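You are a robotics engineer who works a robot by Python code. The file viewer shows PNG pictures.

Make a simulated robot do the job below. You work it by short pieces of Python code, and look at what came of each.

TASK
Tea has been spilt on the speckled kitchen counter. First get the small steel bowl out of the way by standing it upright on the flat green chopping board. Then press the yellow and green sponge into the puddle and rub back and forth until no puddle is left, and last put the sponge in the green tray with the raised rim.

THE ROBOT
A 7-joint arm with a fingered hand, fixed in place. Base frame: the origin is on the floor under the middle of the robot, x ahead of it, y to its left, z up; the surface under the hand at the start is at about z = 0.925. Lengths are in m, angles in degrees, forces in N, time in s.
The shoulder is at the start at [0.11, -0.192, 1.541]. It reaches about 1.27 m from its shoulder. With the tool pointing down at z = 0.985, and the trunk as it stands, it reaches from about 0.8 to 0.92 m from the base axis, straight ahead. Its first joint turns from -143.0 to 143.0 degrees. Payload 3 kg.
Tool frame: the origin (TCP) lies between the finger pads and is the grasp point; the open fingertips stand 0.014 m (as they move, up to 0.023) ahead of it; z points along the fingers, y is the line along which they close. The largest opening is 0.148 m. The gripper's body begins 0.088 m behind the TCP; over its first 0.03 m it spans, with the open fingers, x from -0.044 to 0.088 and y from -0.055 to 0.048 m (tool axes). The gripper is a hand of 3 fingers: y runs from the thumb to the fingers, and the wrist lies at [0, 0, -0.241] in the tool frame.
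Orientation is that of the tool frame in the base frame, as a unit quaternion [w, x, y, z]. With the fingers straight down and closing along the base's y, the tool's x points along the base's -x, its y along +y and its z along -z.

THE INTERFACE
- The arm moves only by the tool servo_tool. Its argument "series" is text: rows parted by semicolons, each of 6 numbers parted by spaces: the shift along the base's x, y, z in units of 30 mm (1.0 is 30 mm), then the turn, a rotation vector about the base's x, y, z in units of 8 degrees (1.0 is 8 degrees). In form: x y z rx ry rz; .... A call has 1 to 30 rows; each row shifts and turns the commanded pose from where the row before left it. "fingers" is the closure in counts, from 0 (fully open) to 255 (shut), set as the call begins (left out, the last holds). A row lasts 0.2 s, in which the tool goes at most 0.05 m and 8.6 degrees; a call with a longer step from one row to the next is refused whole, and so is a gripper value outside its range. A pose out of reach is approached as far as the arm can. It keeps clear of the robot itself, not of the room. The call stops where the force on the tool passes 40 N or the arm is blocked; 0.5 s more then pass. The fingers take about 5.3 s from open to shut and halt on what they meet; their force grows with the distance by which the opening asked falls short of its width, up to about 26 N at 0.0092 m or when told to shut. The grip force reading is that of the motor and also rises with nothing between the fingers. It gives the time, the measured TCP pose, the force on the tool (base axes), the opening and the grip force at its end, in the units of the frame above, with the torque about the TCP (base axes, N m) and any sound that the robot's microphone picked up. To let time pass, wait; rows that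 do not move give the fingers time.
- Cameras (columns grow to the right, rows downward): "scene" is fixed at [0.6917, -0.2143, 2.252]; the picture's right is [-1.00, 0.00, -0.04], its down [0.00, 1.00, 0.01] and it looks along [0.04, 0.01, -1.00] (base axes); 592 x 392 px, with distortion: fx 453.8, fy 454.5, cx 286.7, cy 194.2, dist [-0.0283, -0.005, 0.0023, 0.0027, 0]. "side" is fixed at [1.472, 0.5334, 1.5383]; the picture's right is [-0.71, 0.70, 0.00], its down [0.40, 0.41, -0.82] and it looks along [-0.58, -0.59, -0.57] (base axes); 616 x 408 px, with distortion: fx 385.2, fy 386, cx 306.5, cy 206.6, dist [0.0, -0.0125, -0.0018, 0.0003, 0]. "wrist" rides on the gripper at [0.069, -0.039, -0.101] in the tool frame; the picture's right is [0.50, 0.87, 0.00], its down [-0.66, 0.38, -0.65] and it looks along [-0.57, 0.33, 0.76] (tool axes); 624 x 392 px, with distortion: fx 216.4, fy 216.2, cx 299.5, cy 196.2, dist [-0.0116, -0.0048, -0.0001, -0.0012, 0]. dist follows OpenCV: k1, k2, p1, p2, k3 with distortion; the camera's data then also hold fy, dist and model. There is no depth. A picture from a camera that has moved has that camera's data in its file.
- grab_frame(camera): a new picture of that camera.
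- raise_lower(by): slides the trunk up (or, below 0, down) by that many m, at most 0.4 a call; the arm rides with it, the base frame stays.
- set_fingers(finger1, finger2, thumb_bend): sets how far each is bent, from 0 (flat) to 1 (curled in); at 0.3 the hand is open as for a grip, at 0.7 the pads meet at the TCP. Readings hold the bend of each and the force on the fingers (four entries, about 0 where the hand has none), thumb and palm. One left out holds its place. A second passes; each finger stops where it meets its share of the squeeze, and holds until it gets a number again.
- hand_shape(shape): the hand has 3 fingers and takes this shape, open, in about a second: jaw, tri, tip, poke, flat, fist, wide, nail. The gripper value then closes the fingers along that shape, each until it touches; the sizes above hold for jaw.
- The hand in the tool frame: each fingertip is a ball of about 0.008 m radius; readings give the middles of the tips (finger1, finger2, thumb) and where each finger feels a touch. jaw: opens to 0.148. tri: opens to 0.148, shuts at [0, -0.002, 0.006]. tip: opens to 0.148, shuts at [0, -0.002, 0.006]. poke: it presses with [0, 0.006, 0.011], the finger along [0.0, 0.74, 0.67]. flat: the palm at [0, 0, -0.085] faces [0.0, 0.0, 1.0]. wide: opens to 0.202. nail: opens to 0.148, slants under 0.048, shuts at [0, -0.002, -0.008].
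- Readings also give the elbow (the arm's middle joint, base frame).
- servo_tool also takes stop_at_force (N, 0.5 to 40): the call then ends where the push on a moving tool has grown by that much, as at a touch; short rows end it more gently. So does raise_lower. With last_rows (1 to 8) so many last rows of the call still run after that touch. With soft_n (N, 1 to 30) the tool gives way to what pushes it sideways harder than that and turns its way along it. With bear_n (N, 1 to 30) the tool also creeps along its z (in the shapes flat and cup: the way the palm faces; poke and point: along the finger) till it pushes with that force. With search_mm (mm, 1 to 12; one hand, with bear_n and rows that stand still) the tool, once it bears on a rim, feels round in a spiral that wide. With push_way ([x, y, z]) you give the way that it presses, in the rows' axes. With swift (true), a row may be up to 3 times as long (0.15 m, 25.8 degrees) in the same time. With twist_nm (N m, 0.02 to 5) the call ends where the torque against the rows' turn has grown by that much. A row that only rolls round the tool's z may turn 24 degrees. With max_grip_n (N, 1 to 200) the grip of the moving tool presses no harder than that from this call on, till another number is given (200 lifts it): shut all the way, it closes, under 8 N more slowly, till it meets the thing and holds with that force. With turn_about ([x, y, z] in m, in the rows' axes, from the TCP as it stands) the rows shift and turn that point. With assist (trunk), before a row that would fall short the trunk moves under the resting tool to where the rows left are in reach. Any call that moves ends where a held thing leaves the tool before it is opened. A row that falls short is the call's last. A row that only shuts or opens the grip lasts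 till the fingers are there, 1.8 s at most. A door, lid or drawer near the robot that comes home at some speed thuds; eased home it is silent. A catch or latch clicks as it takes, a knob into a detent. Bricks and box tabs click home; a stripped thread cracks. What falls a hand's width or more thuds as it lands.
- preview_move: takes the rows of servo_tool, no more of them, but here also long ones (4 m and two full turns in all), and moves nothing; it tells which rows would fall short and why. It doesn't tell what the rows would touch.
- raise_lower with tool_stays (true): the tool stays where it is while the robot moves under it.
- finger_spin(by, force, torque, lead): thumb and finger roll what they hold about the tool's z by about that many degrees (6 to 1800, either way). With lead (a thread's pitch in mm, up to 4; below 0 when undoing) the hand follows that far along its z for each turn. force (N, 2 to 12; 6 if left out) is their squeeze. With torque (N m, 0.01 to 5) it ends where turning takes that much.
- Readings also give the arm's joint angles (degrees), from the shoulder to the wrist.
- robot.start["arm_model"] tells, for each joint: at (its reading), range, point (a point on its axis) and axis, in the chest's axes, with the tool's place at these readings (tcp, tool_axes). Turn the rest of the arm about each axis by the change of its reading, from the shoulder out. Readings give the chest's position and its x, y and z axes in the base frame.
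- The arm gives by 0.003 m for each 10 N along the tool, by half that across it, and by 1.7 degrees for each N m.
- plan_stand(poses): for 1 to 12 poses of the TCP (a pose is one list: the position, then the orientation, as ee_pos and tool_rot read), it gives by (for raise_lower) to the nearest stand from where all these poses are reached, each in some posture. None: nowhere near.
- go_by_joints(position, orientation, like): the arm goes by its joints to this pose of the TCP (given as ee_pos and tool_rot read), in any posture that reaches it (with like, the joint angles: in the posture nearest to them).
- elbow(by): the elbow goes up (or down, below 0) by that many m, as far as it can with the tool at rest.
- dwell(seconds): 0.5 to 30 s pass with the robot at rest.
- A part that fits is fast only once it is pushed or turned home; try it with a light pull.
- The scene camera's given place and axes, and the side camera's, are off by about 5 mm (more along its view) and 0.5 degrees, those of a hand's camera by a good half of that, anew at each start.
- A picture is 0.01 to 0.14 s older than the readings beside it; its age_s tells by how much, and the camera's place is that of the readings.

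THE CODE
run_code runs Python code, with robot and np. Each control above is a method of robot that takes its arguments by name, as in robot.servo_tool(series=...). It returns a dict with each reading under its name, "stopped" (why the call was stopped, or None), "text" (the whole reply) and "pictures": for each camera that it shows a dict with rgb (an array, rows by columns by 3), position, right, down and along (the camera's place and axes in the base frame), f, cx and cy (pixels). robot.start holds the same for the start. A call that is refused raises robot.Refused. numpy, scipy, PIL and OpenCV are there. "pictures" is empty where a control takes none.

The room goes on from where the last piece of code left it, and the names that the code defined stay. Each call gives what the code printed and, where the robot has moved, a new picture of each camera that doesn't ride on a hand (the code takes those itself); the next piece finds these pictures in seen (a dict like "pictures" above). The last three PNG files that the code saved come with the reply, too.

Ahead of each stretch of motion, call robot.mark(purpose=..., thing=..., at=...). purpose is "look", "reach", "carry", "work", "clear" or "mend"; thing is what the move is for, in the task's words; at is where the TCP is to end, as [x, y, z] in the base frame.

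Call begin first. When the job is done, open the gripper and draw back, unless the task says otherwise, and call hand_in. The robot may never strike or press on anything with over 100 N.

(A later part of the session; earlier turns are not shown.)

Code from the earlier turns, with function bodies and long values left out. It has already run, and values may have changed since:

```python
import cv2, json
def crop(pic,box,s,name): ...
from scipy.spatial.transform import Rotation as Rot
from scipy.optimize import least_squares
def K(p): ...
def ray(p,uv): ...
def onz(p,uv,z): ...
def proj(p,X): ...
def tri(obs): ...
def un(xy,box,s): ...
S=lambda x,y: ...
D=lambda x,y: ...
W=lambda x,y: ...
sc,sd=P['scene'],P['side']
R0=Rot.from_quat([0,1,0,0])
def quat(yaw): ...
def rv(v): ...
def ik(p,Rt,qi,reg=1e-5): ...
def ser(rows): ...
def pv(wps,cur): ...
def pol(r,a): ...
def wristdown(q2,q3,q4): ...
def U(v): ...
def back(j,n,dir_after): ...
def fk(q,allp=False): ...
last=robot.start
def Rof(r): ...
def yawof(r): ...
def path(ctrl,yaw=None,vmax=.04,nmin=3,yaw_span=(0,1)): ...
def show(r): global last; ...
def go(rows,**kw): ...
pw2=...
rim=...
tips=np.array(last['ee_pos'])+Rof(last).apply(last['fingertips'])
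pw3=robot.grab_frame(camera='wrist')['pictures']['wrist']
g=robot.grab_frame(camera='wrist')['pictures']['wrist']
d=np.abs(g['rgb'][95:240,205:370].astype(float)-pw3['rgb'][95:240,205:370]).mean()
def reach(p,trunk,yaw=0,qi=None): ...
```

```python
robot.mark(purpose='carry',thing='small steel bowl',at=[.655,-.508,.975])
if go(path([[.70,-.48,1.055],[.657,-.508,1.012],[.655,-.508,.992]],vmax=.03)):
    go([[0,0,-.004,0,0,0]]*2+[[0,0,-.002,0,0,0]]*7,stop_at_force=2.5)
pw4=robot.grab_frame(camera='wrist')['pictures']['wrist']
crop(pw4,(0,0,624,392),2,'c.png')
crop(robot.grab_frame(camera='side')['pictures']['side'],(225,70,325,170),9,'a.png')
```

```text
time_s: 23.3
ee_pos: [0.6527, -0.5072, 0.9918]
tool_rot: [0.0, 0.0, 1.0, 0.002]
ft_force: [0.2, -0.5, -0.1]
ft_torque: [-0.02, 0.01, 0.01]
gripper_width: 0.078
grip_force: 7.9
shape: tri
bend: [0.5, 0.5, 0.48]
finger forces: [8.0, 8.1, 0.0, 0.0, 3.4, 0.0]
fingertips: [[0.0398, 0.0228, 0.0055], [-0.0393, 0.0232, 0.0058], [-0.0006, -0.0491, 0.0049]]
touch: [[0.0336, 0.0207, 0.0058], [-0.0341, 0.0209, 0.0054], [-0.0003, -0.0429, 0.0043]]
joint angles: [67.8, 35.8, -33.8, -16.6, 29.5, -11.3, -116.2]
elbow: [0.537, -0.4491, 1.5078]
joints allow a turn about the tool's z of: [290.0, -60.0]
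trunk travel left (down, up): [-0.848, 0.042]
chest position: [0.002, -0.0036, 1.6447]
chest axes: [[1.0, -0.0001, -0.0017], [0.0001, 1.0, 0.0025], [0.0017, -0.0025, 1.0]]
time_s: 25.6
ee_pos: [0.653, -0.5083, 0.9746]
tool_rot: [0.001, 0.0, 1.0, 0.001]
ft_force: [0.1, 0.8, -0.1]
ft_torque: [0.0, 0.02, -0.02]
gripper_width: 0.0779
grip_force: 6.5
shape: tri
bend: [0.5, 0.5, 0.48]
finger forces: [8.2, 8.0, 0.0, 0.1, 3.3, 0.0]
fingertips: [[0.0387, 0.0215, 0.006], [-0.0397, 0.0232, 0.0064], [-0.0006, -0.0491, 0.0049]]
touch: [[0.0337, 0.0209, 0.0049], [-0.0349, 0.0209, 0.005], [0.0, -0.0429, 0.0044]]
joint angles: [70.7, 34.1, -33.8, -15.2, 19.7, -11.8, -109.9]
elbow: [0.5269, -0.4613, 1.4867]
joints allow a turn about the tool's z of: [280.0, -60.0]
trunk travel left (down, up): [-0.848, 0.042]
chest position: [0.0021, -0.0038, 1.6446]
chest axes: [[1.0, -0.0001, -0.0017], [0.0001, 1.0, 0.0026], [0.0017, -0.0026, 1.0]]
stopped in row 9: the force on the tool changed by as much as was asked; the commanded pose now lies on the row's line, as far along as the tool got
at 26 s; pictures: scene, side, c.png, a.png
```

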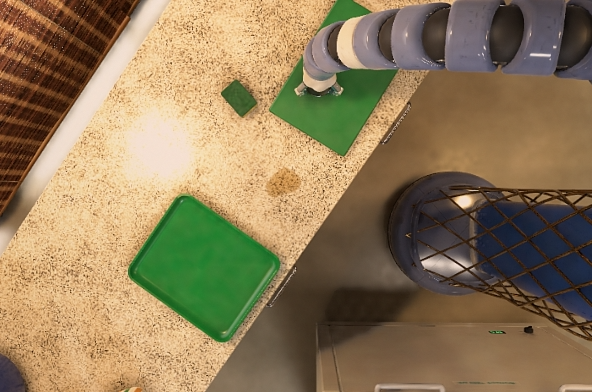

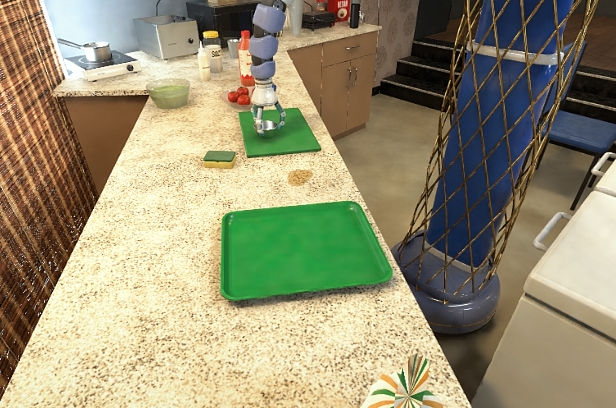

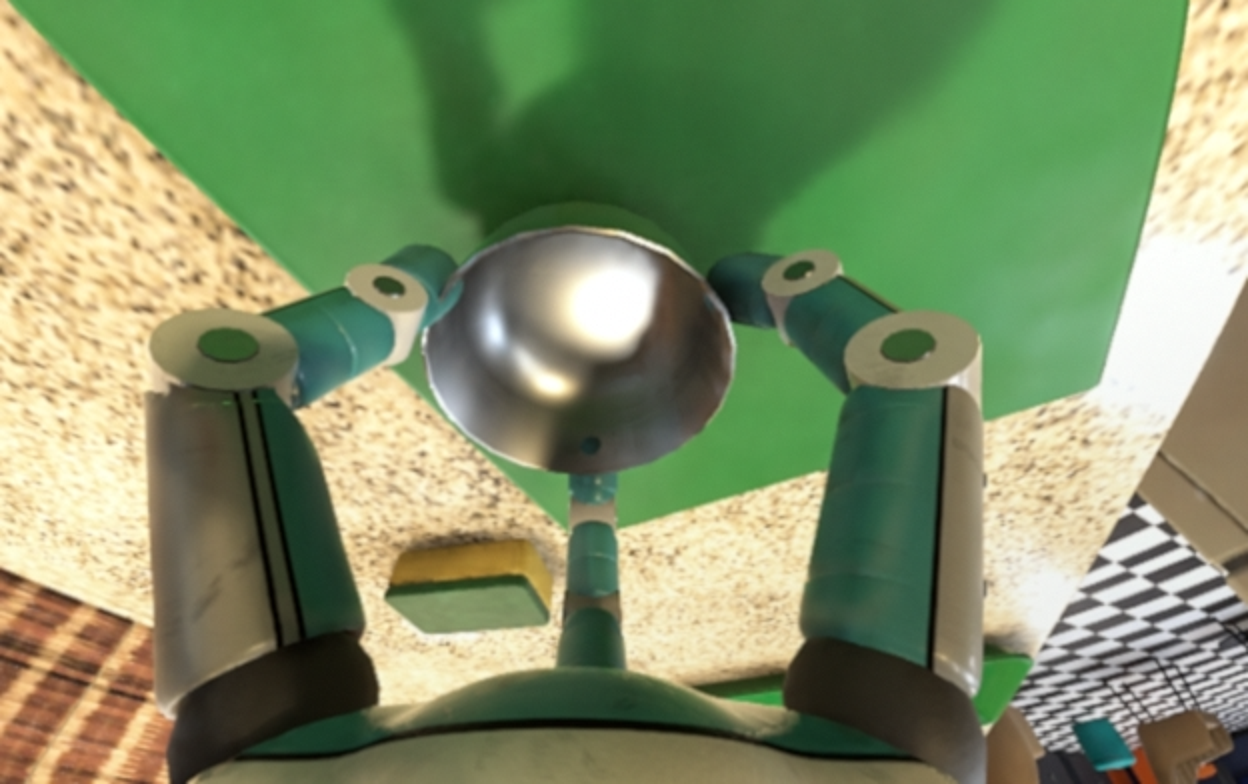

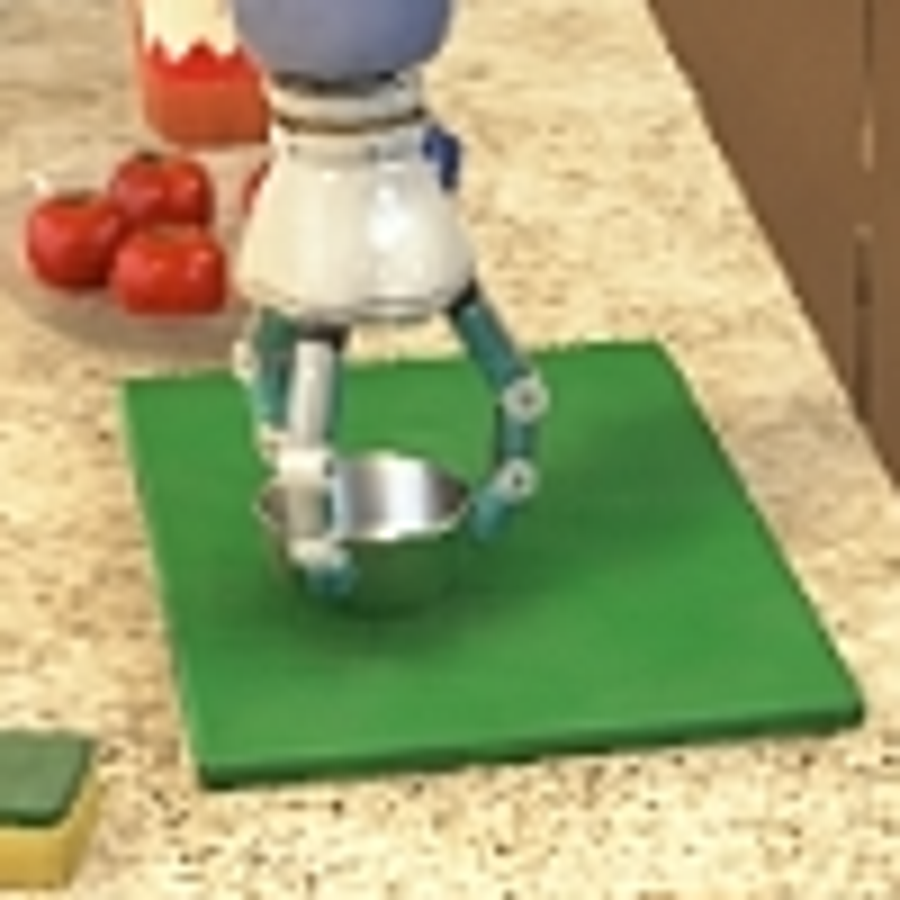

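```python
for z in [.955,.958,.961]:
    print(z,'pw3 corner2',onz(pw3,W(250,243),z),'edge',onz(pw3,W(0,307),z),onz(pw3,W(85,0),z))
    C=np.array([onz(sc,S(*q),z) for q in [(214,236),(362,404),(472,299),(325,134)]]);print(C,C.mean(0))
print('bottom',onz(pw3,W(305,205),.925),onz(pw3,W(188,0),.925))
e=(C[1]-C[0]+C[2]-C[3])/2;f=(C[0]-C[3]+C[1]-C[2])/2
print(np.linalg.norm(e),np.degrees(np.arctan2(e[1],e[0])),np.linalg.norm(f),np.degrees(np.arctan2(f[1],f[0])))
for z in [1.11,1.12,1.135]: print(reach([.885,-.479,z],.19,42))
```

```text
0.955 pw3 corner2 [ 0.8752 -0.4203  0.955 ] edge [ 0.9318 -0.484   0.955 ] [ 0.8383 -0.4512  0.955 ]
[[ 0.9322 -0.4888  0.955 ]
 [ 0.8708 -0.4192  0.955 ]
 [ 0.8255 -0.4618  0.955 ]
 [ 0.8862 -0.5302  0.955 ]] [ 0.8787 -0.475   0.955 ]
0.958 pw3 corner2 [ 0.8729 -0.4187  0.958 ] edge [ 0.9279 -0.4807  0.958 ] [ 0.8371 -0.4488  0.958 ]
[[ 0.9316 -0.4882  0.958 ]
 [ 0.8704 -0.4187  0.958 ]
 [ 0.8252 -0.4612  0.958 ]
 [ 0.8858 -0.5295  0.958 ]] [ 0.8782 -0.4744  0.958 ]
0.961 pw3 corner2 [ 0.8706 -0.4172  0.961 ] edge [ 0.924  -0.4773  0.961 ] [ 0.8359 -0.4464  0.961 ]
[[ 0.931  -0.4876  0.961 ]
 [ 0.87   -0.4182  0.961 ]
 [ 0.8249 -0.4606  0.961 ]
 [ 0.8853 -0.5288  0.961 ]] [ 0.8778 -0.4738  0.961 ]
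bottom [ 0.8762 -0.4216  0.925 ] [ 0.8389 -0.4525  0.925 ]
0.09172702805514917 131.4727481032005 0.0617233511475883 42.652891577571644
(array([  26.,   28.,   -4.,    0.,   -1.,  -28., -150.]), np.float64(0.0))
(array([  30.,   28.,   -6.,   -0.,   -1.,  -28., -149.]), np.float64(0.0))
(array([  33.,   29.,   -9.,   -0.,   -1.,  -28., -148.]), np.float64(0.0))
at 26 s; pictures: none, as the robot has not moved
```

```python
robot.mark(purpose='clear',thing='small steel bowl',at=[.656,-.509,1.01])
show(robot.servo_tool(series='0 0 0 0 0 0',fingers=55))
robot.mark(purpose='reach',thing='yellow and green sponge',at=[.884,-.4795,.951])
rows=path([[.654,-.509,1.008],[.675,-.512,1.026],[.80,-.50,1.10],[.884,-.4795,1.126]],yaw=42,vmax=.035,yaw_span=(.15,1))
print(np.cumsum(rows,0)[:,:3]+last['ee_pos'])
if last['gripper_width']>.108: go(rows)
pw5=robot.grab_frame(camera='wrist')['pictures']['wrist']
crop(pw5,(0,0,624,392),2,'c.png')
```

```text
time_s: 27.0
ee_pos: [0.6528, -0.5082, 0.9749]
tool_rot: [0.0, 0.0, 1.0, 0.001]
ft_force: [-0.7, 0.2, -0.6]
mean force: [0.12, 0.01, -0.24]
ft_torque: [-0.01, 0.02, 0.01]
gripper_width: 0.1141
grip_force: 0.0
shape: tri
bend: [0.39, 0.38, 0.4]
finger forces: [0.1, 0.0, 0.1, 0.0, 0.1, 0.0]
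fingertips: [[0.0578, 0.0328, 0.0055], [-0.0574, 0.033, 0.0057], [-0.0002, -0.0661, 0.0069]]
joint angles: [70.7, 34.1, -33.8, -15.2, 19.7, -11.8, -109.9]
elbow: [0.5232, -0.4593, 1.4891]
joints allow a turn about the tool's z of: [280.0, -60.0]
trunk travel left (down, up): [-0.848, 0.042]
chest position: [0.0019, -0.0036, 1.6446]
chest axes: [[1.0, 0.0, -0.0017], [0.0, 1.0, 0.0025], [0.0017, -0.0025, 1.0]]
[[ 0.6533 -0.5084  0.9829]
 [ 0.6572 -0.5093  1.0047]
 [ 0.6784 -0.5106  1.0268]
 [ 0.7071 -0.5087  1.0448]
 [ 0.7362 -0.5061  1.0622]
 [ 0.7657 -0.5027  1.0786]
 [ 0.7961 -0.498   1.0932]
 [ 0.8269 -0.4923  1.1061]
 [ 0.8559 -0.4861  1.1168]
 [ 0.8766 -0.4813  1.1237]
 [ 0.884  -0.4795  1.126 ]]
time_s: 30.8
ee_pos: [0.8841, -0.4804, 1.1241]
tool_rot: [0.001, -0.361, 0.933, 0.0]
ft_force: [0.3, 0.0, 0.2]
ft_torque: [-0.01, 0.0, -0.03]
gripper_width: 0.1143
grip_force: 0.1
shape: tri
bend: [0.39, 0.38, 0.4]
finger forces: [0.0, 0.0, 0.1, 0.0, 0.0, 0.1]
fingertips: [[0.0578, 0.0328, 0.0055], [-0.0574, 0.033, 0.0057], [-0.0002, -0.0661, 0.0069]]
joint angles: [36.8, 27.9, -11.2, 0.8, -2.4, -29.0, -146.8]
elbow: [0.6315, -0.4124, 1.4837]
joints allow a turn about the tool's z of: [330.0, -20.0]
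trunk travel left (down, up): [-0.848, 0.042]
chest position: [0.0041, -0.0025, 1.6448]
chest axes: [[1.0, 0.0, -0.0023], [0.0, 1.0, 0.0023], [0.0023, -0.0023, 1.0]]
at 31 s; pictures: scene, side, c.png
```

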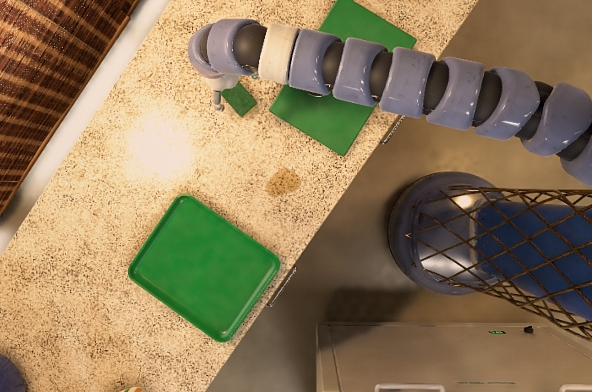

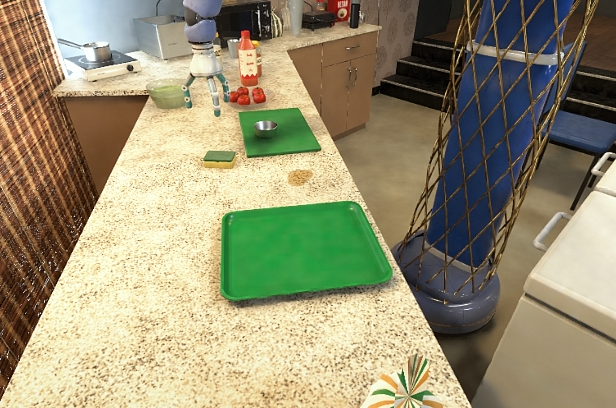

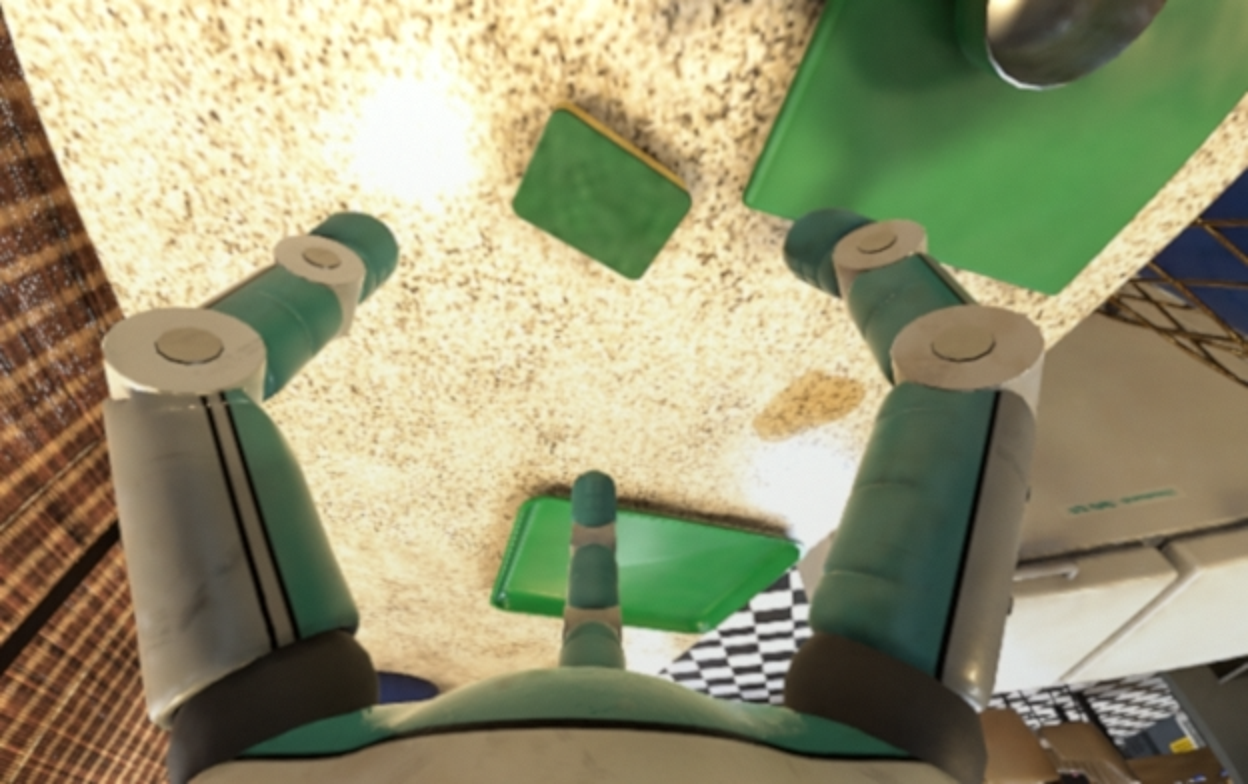

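```python
C=np.array([onz(pw5,W(*q),.958) for q in [(509,207),(637,283),(695,197),(558,105)]]);print(C,C.mean(0))
T=Rof(last).inv().apply(C-last['ee_pos']);print(T,T.mean(0))
print('puddle',[onz(pw5,W(*q),.925) for q in [(753,428),(772,441),(835,420),(865,390),(815,373),(780,393)]])
clean0={k:seen[k] for k in seen}
if abs(T.mean(0)[0])<.006 and abs(T.mean(0)[1]-.006)<.007:
    robot.mark(purpose='reach',thing='yellow and green sponge',at=[.884,-.480,.951])
    show(robot.raise_lower(by=-0.174))
    pw6=robot.grab_frame(camera='wrist')['pictures']['wrist']
    crop(pw6,(0,0,624,392),2,'c.png')
    crop(robot.grab_frame(camera='side')['pictures']['side'],(170,90,270,190),9,'a.png')
```

```text
[[ 0.9366 -0.4906  0.958 ]
 [ 0.8768 -0.4203  0.958 ]
 [ 0.8308 -0.463   0.958 ]
 [ 0.8904 -0.5295  0.958 ]] [ 0.8836 -0.4759  0.958 ]
[[-0.0316 -0.0428  0.1662]
 [-0.0347  0.0495  0.1661]
 [ 0.028   0.0489  0.166 ]
 [ 0.0287 -0.0404  0.1661]] [-0.0024  0.0038  0.1661]
puddle [array([ 0.809 , -0.2192,  0.925 ]), array([ 0.7921, -0.1941,  0.925 ]), array([ 0.732 , -0.2062,  0.925 ]), array([ 0.7071, -0.2385,  0.925 ]), array([ 0.7511, -0.2731,  0.925 ]), array([ 0.7816, -0.2583,  0.925 ])]
time_s: 33.8
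ee_pos: [0.8831, -0.4804, 0.951]
tool_rot: [0.001, -0.361, 0.933, 0.001]
ft_force: [0.3, -0.3, 0.4]
ft_torque: [-0.01, -0.01, 0.0]
gripper_width: 0.1143
grip_force: 0.1
shape: tri
bend: [0.39, 0.38, 0.4]
finger forces: [0.1, 0.0, 0.1, 0.0, 0.0, 0.0]
fingertips: [[0.0578, 0.0328, 0.0055], [-0.0574, 0.033, 0.0057], [-0.0002, -0.0661, 0.0069]]
joint angles: [36.6, 27.8, -11.0, 0.9, -2.4, -29.1, -146.9]
elbow: [0.6336, -0.4163, 1.3119]
trunk travel left (down, up): [-0.674, 0.216]
chest position: [0.004, -0.0032, 1.4709]
chest axes: [[1.0, 0.0001, -0.0023], [-0.0001, 1.0, 0.0023], [0.0023, -0.0023, 1.0]]
at 34 s; pictures: scene, side, c.png, a.png
```

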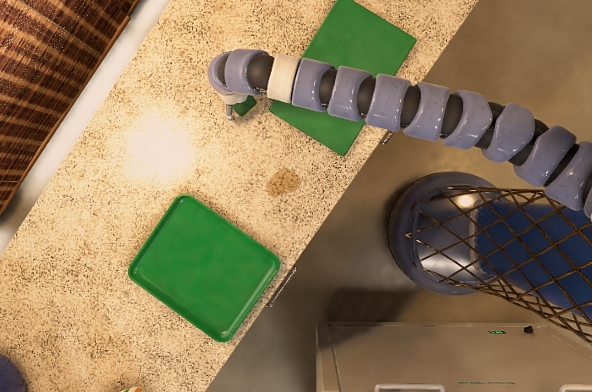

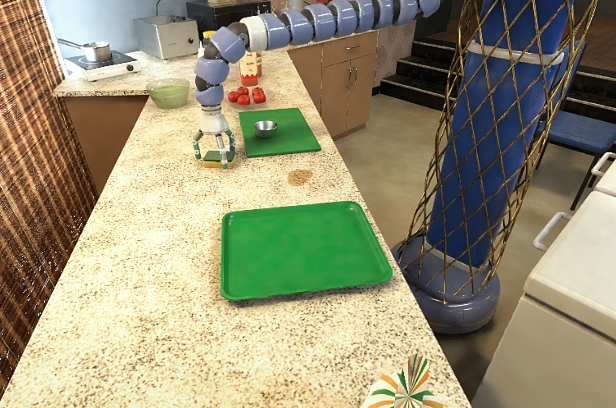

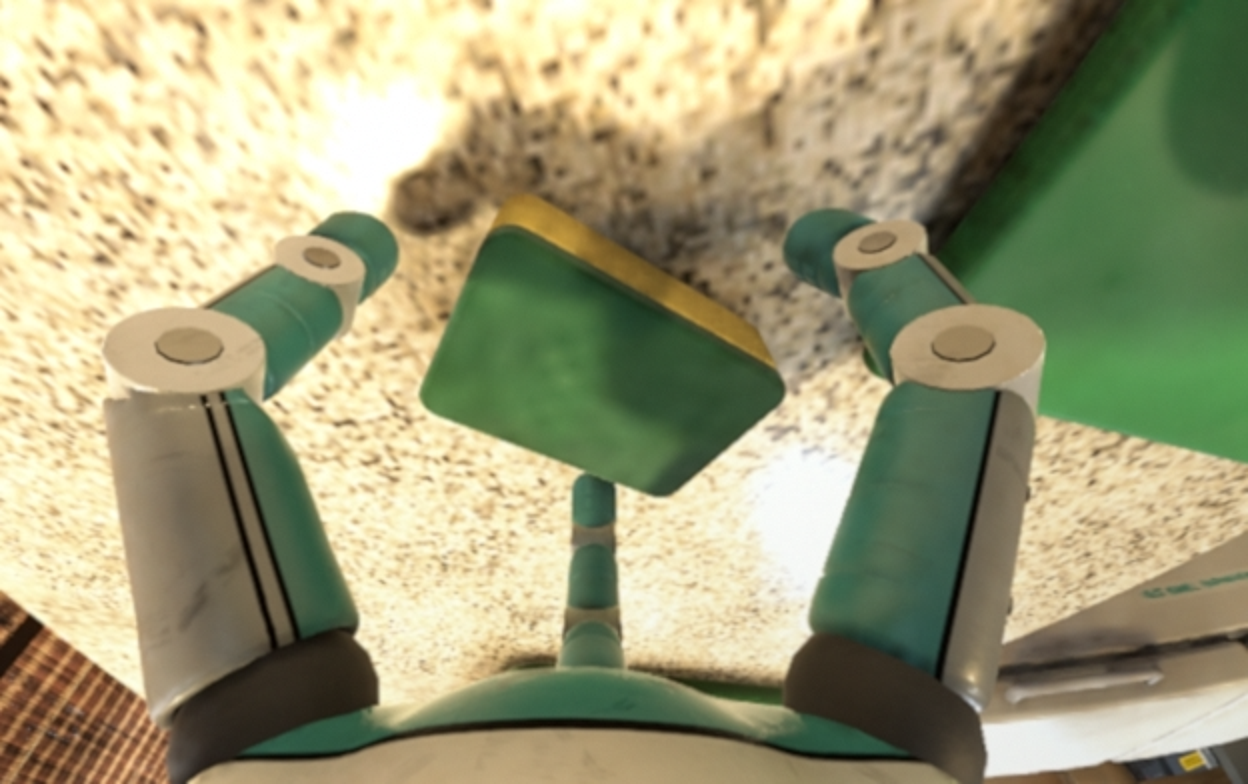

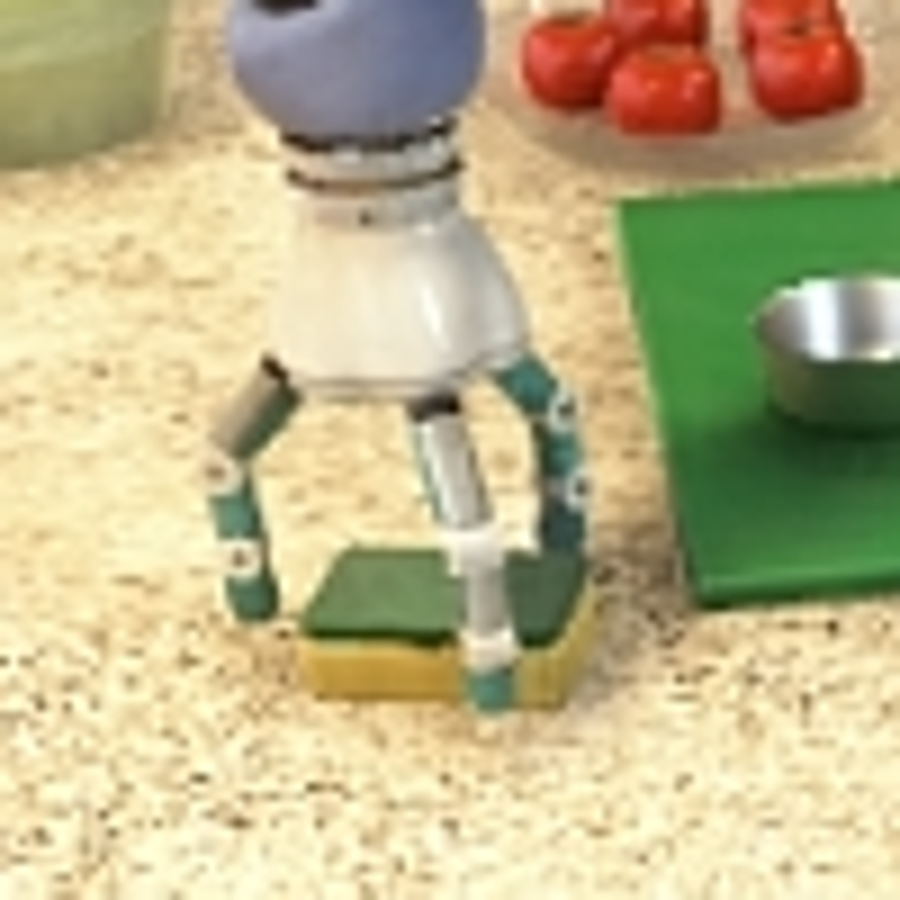

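```python
show(robot.servo_tool(series='0 0 0 0 0 0',fingers=141,max_grip_n=18))
pw7=robot.grab_frame(camera='wrist')['pictures']['wrist']
crop(pw7,(0,0,624,392),2,'c.png')
crop(robot.grab_frame(camera='side')['pictures']['side'],(170,90,270,190),9,'a.png')
for tr in [.19,.21,.225]:
    print(tr,[reach(p,tr,35)[1] for p in [[.755,-.237,1.0],[.755,-.237,1.03],[.70,-.27,.95],[.69,-.25,.95],[.68,-.23,.95],[.82,-.19,.95]]])
```

```text
time_s: 36.5
ee_pos: [0.8844, -0.4802, 0.9516]
tool_rot: [0.001, -0.361, 0.933, 0.0]
ft_force: [0.8, -0.4, 1.8]
mean force: [0.1, -0.11, 0.67]
ft_torque: [-0.02, 0.0, 0.01]
gripper_width: 0.059
grip_force: 0.3
shape: tri
bend: [0.56, 0.55, 0.52]
finger forces: [0.0, 0.0, 0.0, 0.0, 0.1, 0.1]
fingertips: [[0.03, 0.0165, 0.0062], [-0.0307, 0.0181, 0.0076], [0.0007, -0.0405, 0.0059]]
joint angles: [36.4, 27.8, -10.9, 0.9, -2.4, -29.0, -146.9]
elbow: [0.6375, -0.4108, 1.3101]
joints allow a turn about the tool's z of: [330.0, -20.0]
trunk travel left (down, up): [-0.674, 0.216]
chest position: [0.0038, -0.0032, 1.4711]
chest axes: [[1.0, -0.0001, -0.0022], [0.0001, 1.0, 0.0022], [0.0022, -0.0022, 1.0]]
0.19 [np.float64(0.0), np.float64(0.0), np.float64(0.0), np.float64(2.6), np.float64(8.5), np.float64(0.0)]
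0.21 [np.float64(0.0), np.float64(0.0), np.float64(0.0), np.float64(0.0), np.float64(1.7), np.float64(0.0)]
0.225 [np.float64(0.0), np.float64(0.0), np.float64(0.0), np.float64(0.0), np.float64(0.0), np.float64(0.0)]
at 37 s; pictures: scene, side, c.png, a.png
```

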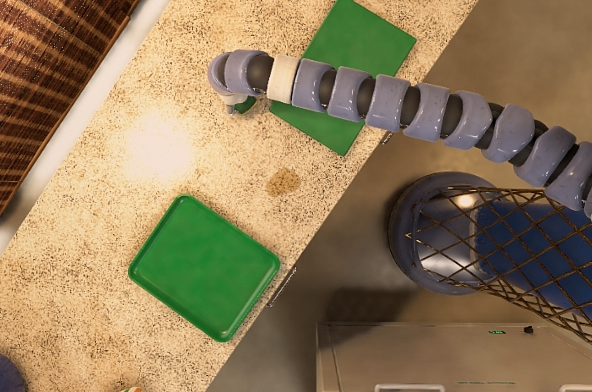

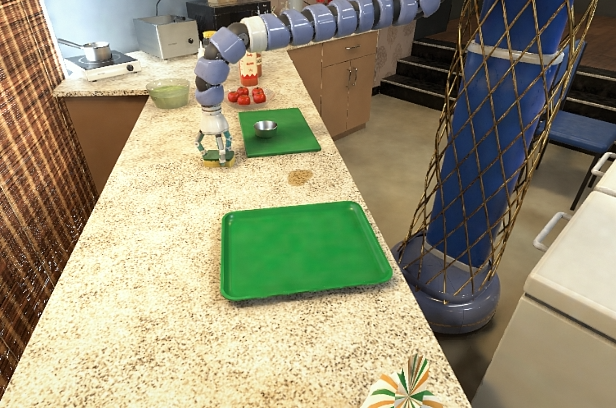

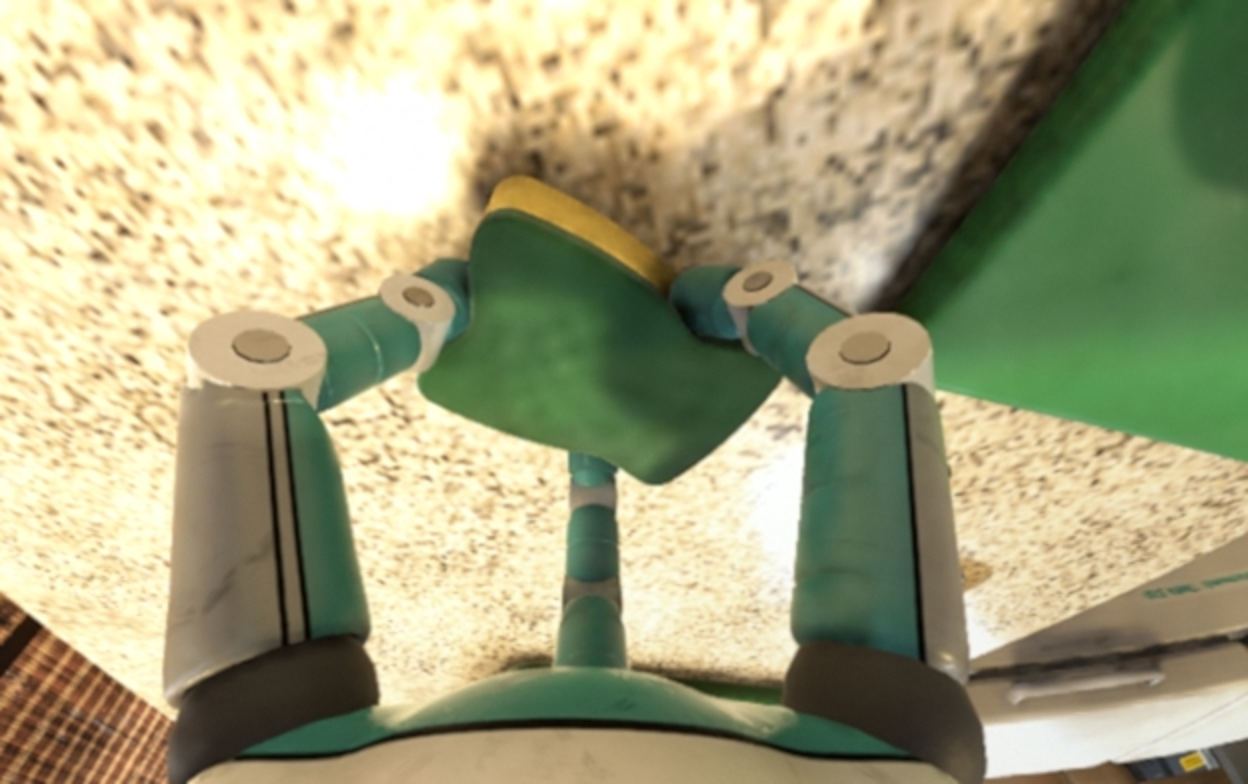

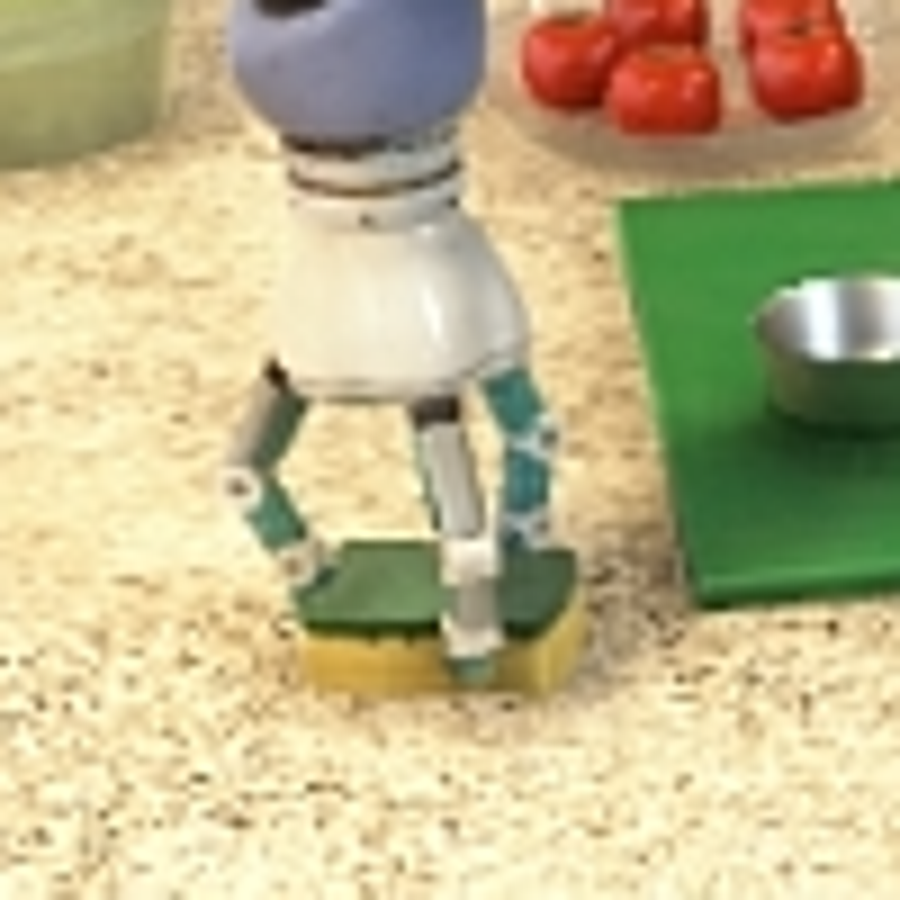

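```python
g=robot.grab_frame(camera='wrist');print(g.keys());g=g['pictures']['wrist']
print(np.abs(g['rgb'][80:250,190:400].astype(float)-pw7['rgb'][80:250,190:400]).mean())
crop(g,(170,70,430,270),5,'c.png')
crop(robot.grab_frame(camera='side')['pictures']['side'],(190,130,245,178),18,'a.png')
for p,cs in [(pw6,[(414,403),(665,501),(793,384),(499,216)]),(pw7,[(412,392),(660,490),(790,370),(488,200)])]:
    print(np.array([onz(p,W(*q),.958) for q in cs]))
print(onz(pw6,W(515,188),.925),onz(pw7,W(512,168),.925))
```

```text
dict_keys(['stopped', 'text', 'taken', 'pictures'])
2.160364145658263
[[ 0.938  -0.4898  0.958 ]
 [ 0.8778 -0.4193  0.958 ]
 [ 0.8313 -0.4634  0.958 ]
 [ 0.8899 -0.531   0.958 ]]
[[ 0.935  -0.4928  0.958 ]
 [ 0.8782 -0.4271  0.958 ]
 [ 0.8331 -0.4688  0.958 ]
 [ 0.8905 -0.533   0.958 ]]
[ 0.8928 -0.5282  0.925 ] [ 0.8915 -0.5314  0.925 ]
at 37 s; pictures: c.png, a.png
```

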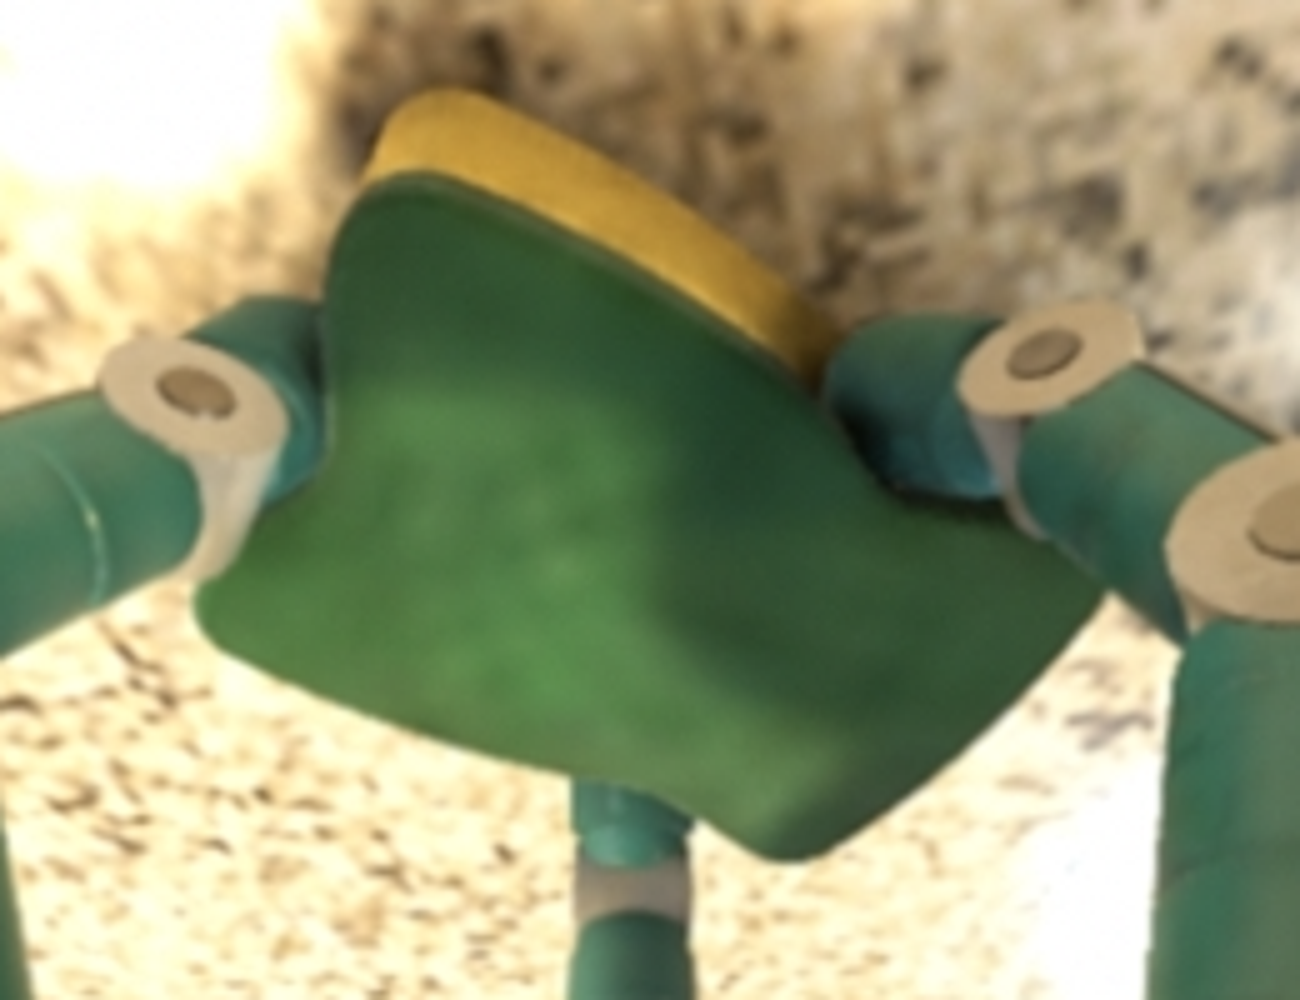

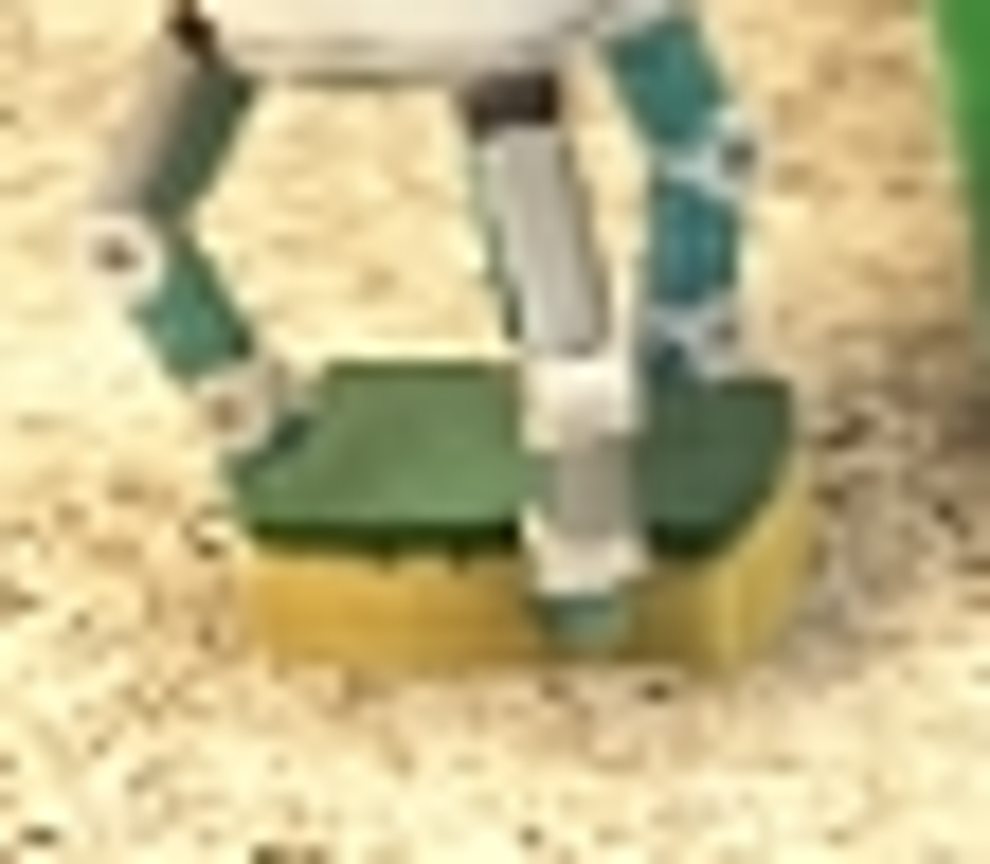

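```python
from scipy import ndimage as ndi
im=cv2.GaussianBlur(sc['rgb'].astype(float),(0,0),.8);ratio=im[...,2]/im[...,0]
m=np.zeros(ratio.shape,bool);m[160:205,260:308]=ratio[160:205,260:308]<.56
lab,n=ndi.label(m);m=lab==np.argmax(np.bincount(lab.ravel())[1:])+1
PU=np.array([onz(sc,(u,v),.925) for v,u in zip(*np.nonzero(m))])[:,:2]+[.003,0]
print(len(PU),PU.mean(0))
for a in [20,30,42,55]:
    u=np.array([np.cos(np.radians(a)),np.sin(np.radians(a))]);v=np.array([-u[1],u[0]]);d=PU-PU.mean(0)
    print(a,(d@u).min(),(d@u).max(),(d@v).min(),(d@v).max())
robot.mark(purpose='carry',thing='yellow and green sponge',at=[.755,-.233,.951])
show(robot.raise_lower(by=0.20))
pw8=robot.grab_frame(camera='wrist')['pictures']['wrist']
crop(pw8,(0,0,624,392),2,'c.png')
crop(robot.grab_frame(camera='side')['pictures']['side'],(160,40,260,140),9,'a.png')
```

```text
807 [ 0.7548 -0.2325]
20 -0.06621463184593371 0.05760273754134963 -0.04522008761733153 0.03819218181353743
30 -0.06285522780257485 0.05717601850338256 -0.044043390554462915 0.041615394686308406
42 -0.056316091725980205 0.055888225680632585 -0.041402794860178636 0.04625275829880109
55 -0.04864369708682269 0.05392026858549686 -0.04361251715849218 0.055053244605440595
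time_s: 39.6
ee_pos: [0.8846, -0.4789, 1.1488]
tool_rot: [0.001, -0.361, 0.933, 0.001]
ft_force: [0.6, 0.7, -0.8]
ft_torque: [-0.01, 0.01, 0.02]
gripper_width: 0.0583
grip_force: 0.6
shape: tri
bend: [0.55, 0.54, 0.53]
finger forces: [0.0, 0.1, 0.1, 0.1, 0.0, 0.0]
fingertips: [[0.0299, 0.0166, 0.0068], [-0.0322, 0.0184, 0.0071], [0.0007, -0.0405, 0.0059]]
joint angles: [36.3, 27.8, -10.9, 0.9, -2.4, -29.0, -146.9]
elbow: [0.636, -0.4135, 1.5114]
trunk travel left (down, up): [-0.874, 0.016]
chest position: [0.0026, -0.0037, 1.6718]
chest axes: [[1.0, 0.0, -0.0023], [0.0, 1.0, 0.0023], [0.0023, -0.0023, 1.0]]
at 40 s; pictures: scene, side, c.png, a.png
```

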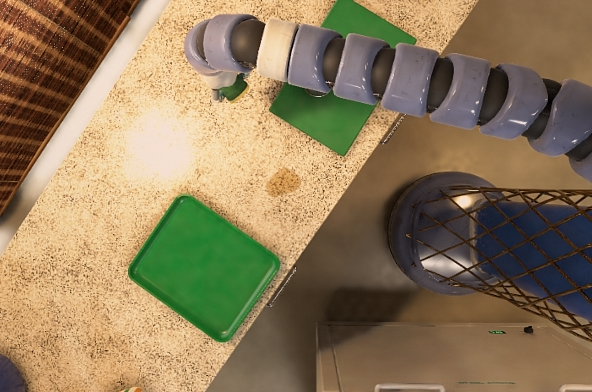

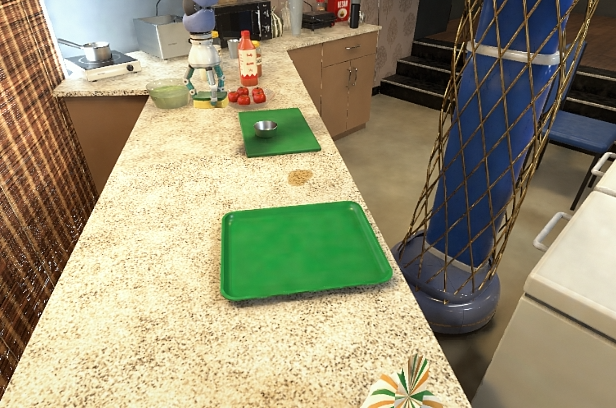

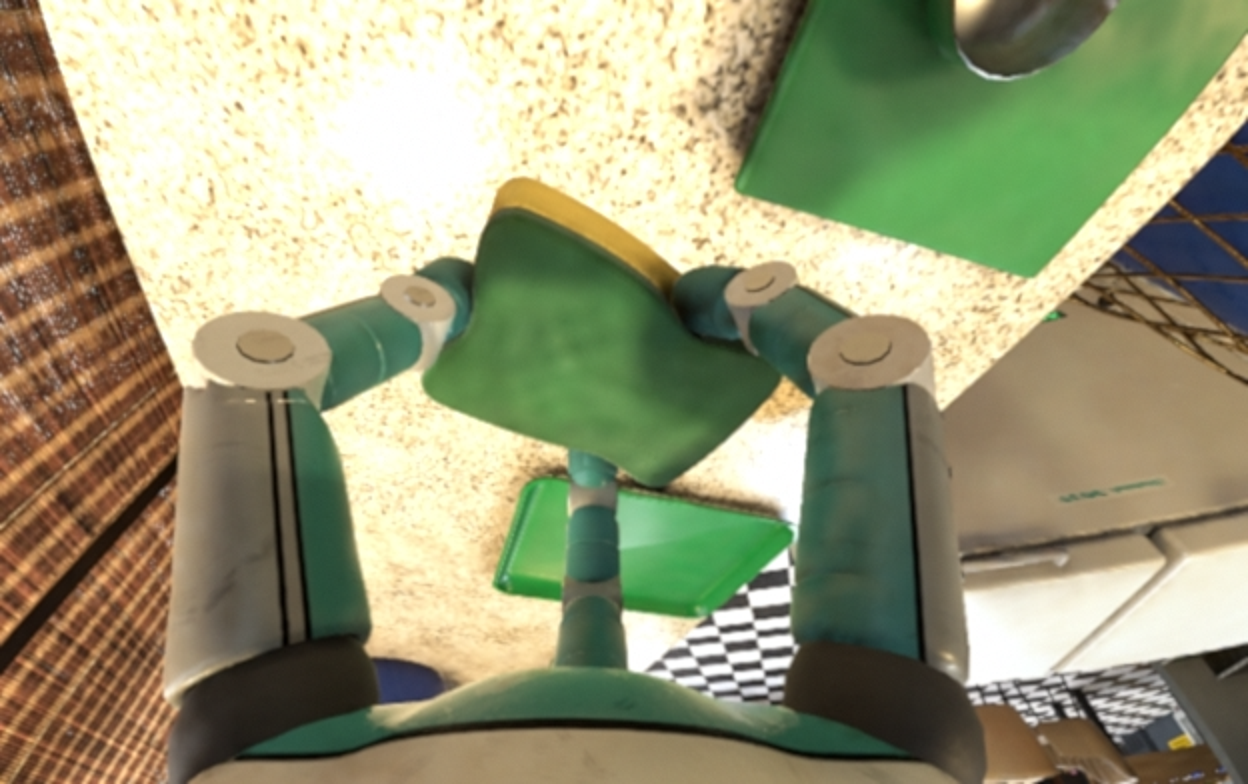

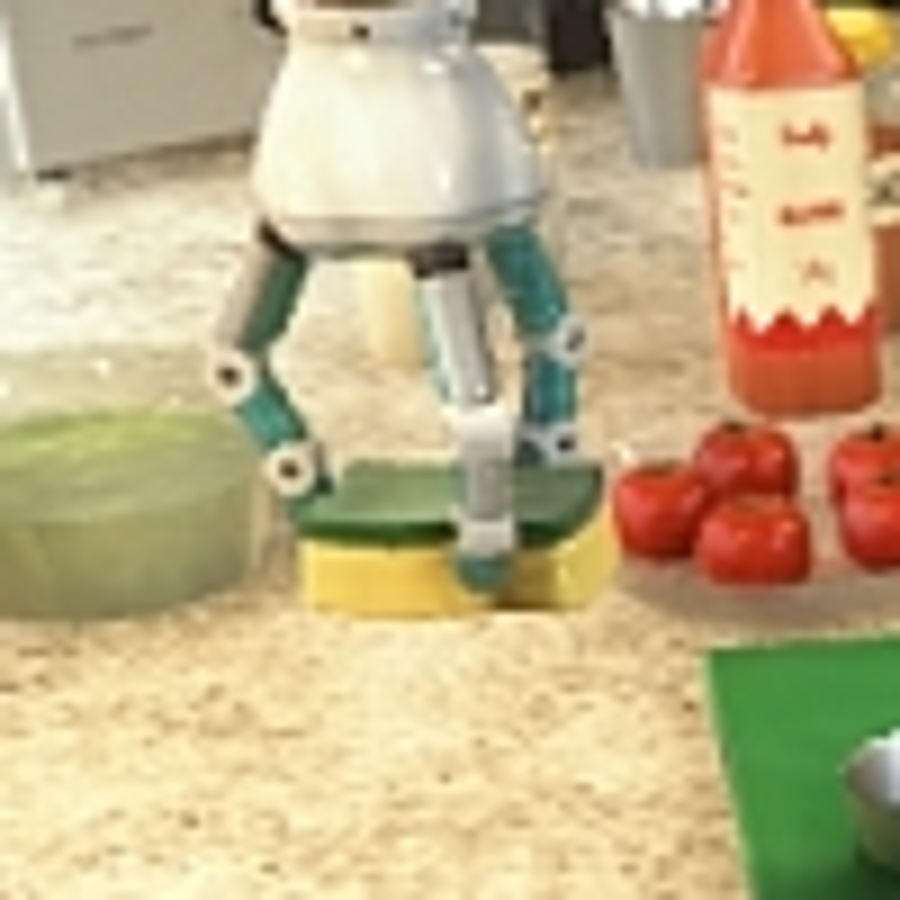

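```python
robot.mark(purpose='carry',thing='yellow and green sponge',at=[.755,-.232,.964])
if go(path([[.79,-.27,1.05],[.757,-.232,1.0],[.756,-.232,.964]],yaw=42,vmax=.035)):
    robot.mark(purpose='work',thing='puddle',at=[.755,-.232,.946])
    dz=last['ee_pos'][2]-.9455
    go([[0,0,-dz*f,0,0,0] for f in [.24,.22,.18,.14,.12,.10,0,0,0]],stop_at_force=6)
pw9=robot.grab_frame(camera='wrist')['pictures']['wrist']
crop(pw9,(0,0,624,392),2,'c.png')
crop(robot.grab_frame(camera='side')['pictures']['side'],(260,130,340,200),12,'a.png')
```

```text
time_s: 43.4
ee_pos: [0.7554, -0.2326, 0.9661]
tool_rot: [-0.001, -0.356, 0.934, 0.0]
ft_force: [0.0, 0.0, -0.4]
ft_torque: [-0.01, -0.03, -0.01]
gripper_width: 0.0582
grip_force: 0.0
shape: tri
bend: [0.55, 0.54, 0.53]
finger forces: [0.0, 0.0, 0.0, 0.0, 0.0, 0.0]
fingertips: [[0.0299, 0.0166, 0.0068], [-0.0322, 0.0184, 0.0071], [0.0007, -0.0405, 0.0059]]
joint angles: [46.1, 29.7, -30.4, -11.7, -1.3, -14.2, -116.1]
elbow: [0.6025, -0.2717, 1.463]
joints allow a turn about the tool's z of: [300.0, -60.0]
trunk travel left (down, up): [-0.874, 0.016]
chest position: [0.004, -0.0029, 1.6716]
chest axes: [[1.0, 0.0001, -0.002], [-0.0001, 1.0, 0.0017], [0.002, -0.0017, 1.0]]
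time_s: 45.3
ee_pos: [0.757, -0.2323, 0.9456]
tool_rot: [0.0, -0.356, 0.934, -0.001]
ft_force: [-0.1, 0.6, 4.7]
mean force: [-0.25, 0.42, 4.69]
ft_torque: [0.0, 0.0, 0.02]
gripper_width: 0.0585
grip_force: 0.3
shape: tri
bend: [0.55, 0.54, 0.53]
finger forces: [0.1, 0.0, 0.0, 0.0, 0.1, 0.0]
fingertips: [[0.0299, 0.0166, 0.0068], [-0.0322, 0.0184, 0.0071], [0.0007, -0.0405, 0.0059]]
joint angles: [43.6, 28.7, -27.9, -11.5, -4.9, -13.9, -115.9]
elbow: [0.6055, -0.2701, 1.4449]
joints allow a turn about the tool's z of: [300.0, -50.0]
trunk travel left (down, up): [-0.874, 0.016]
chest position: [0.0035, -0.0027, 1.6717]
chest axes: [[1.0, 0.0, -0.0017], [0.0, 1.0, 0.0016], [0.0017, -0.0016, 1.0]]
at 45 s; pictures: scene, side, c.png, a.png
```

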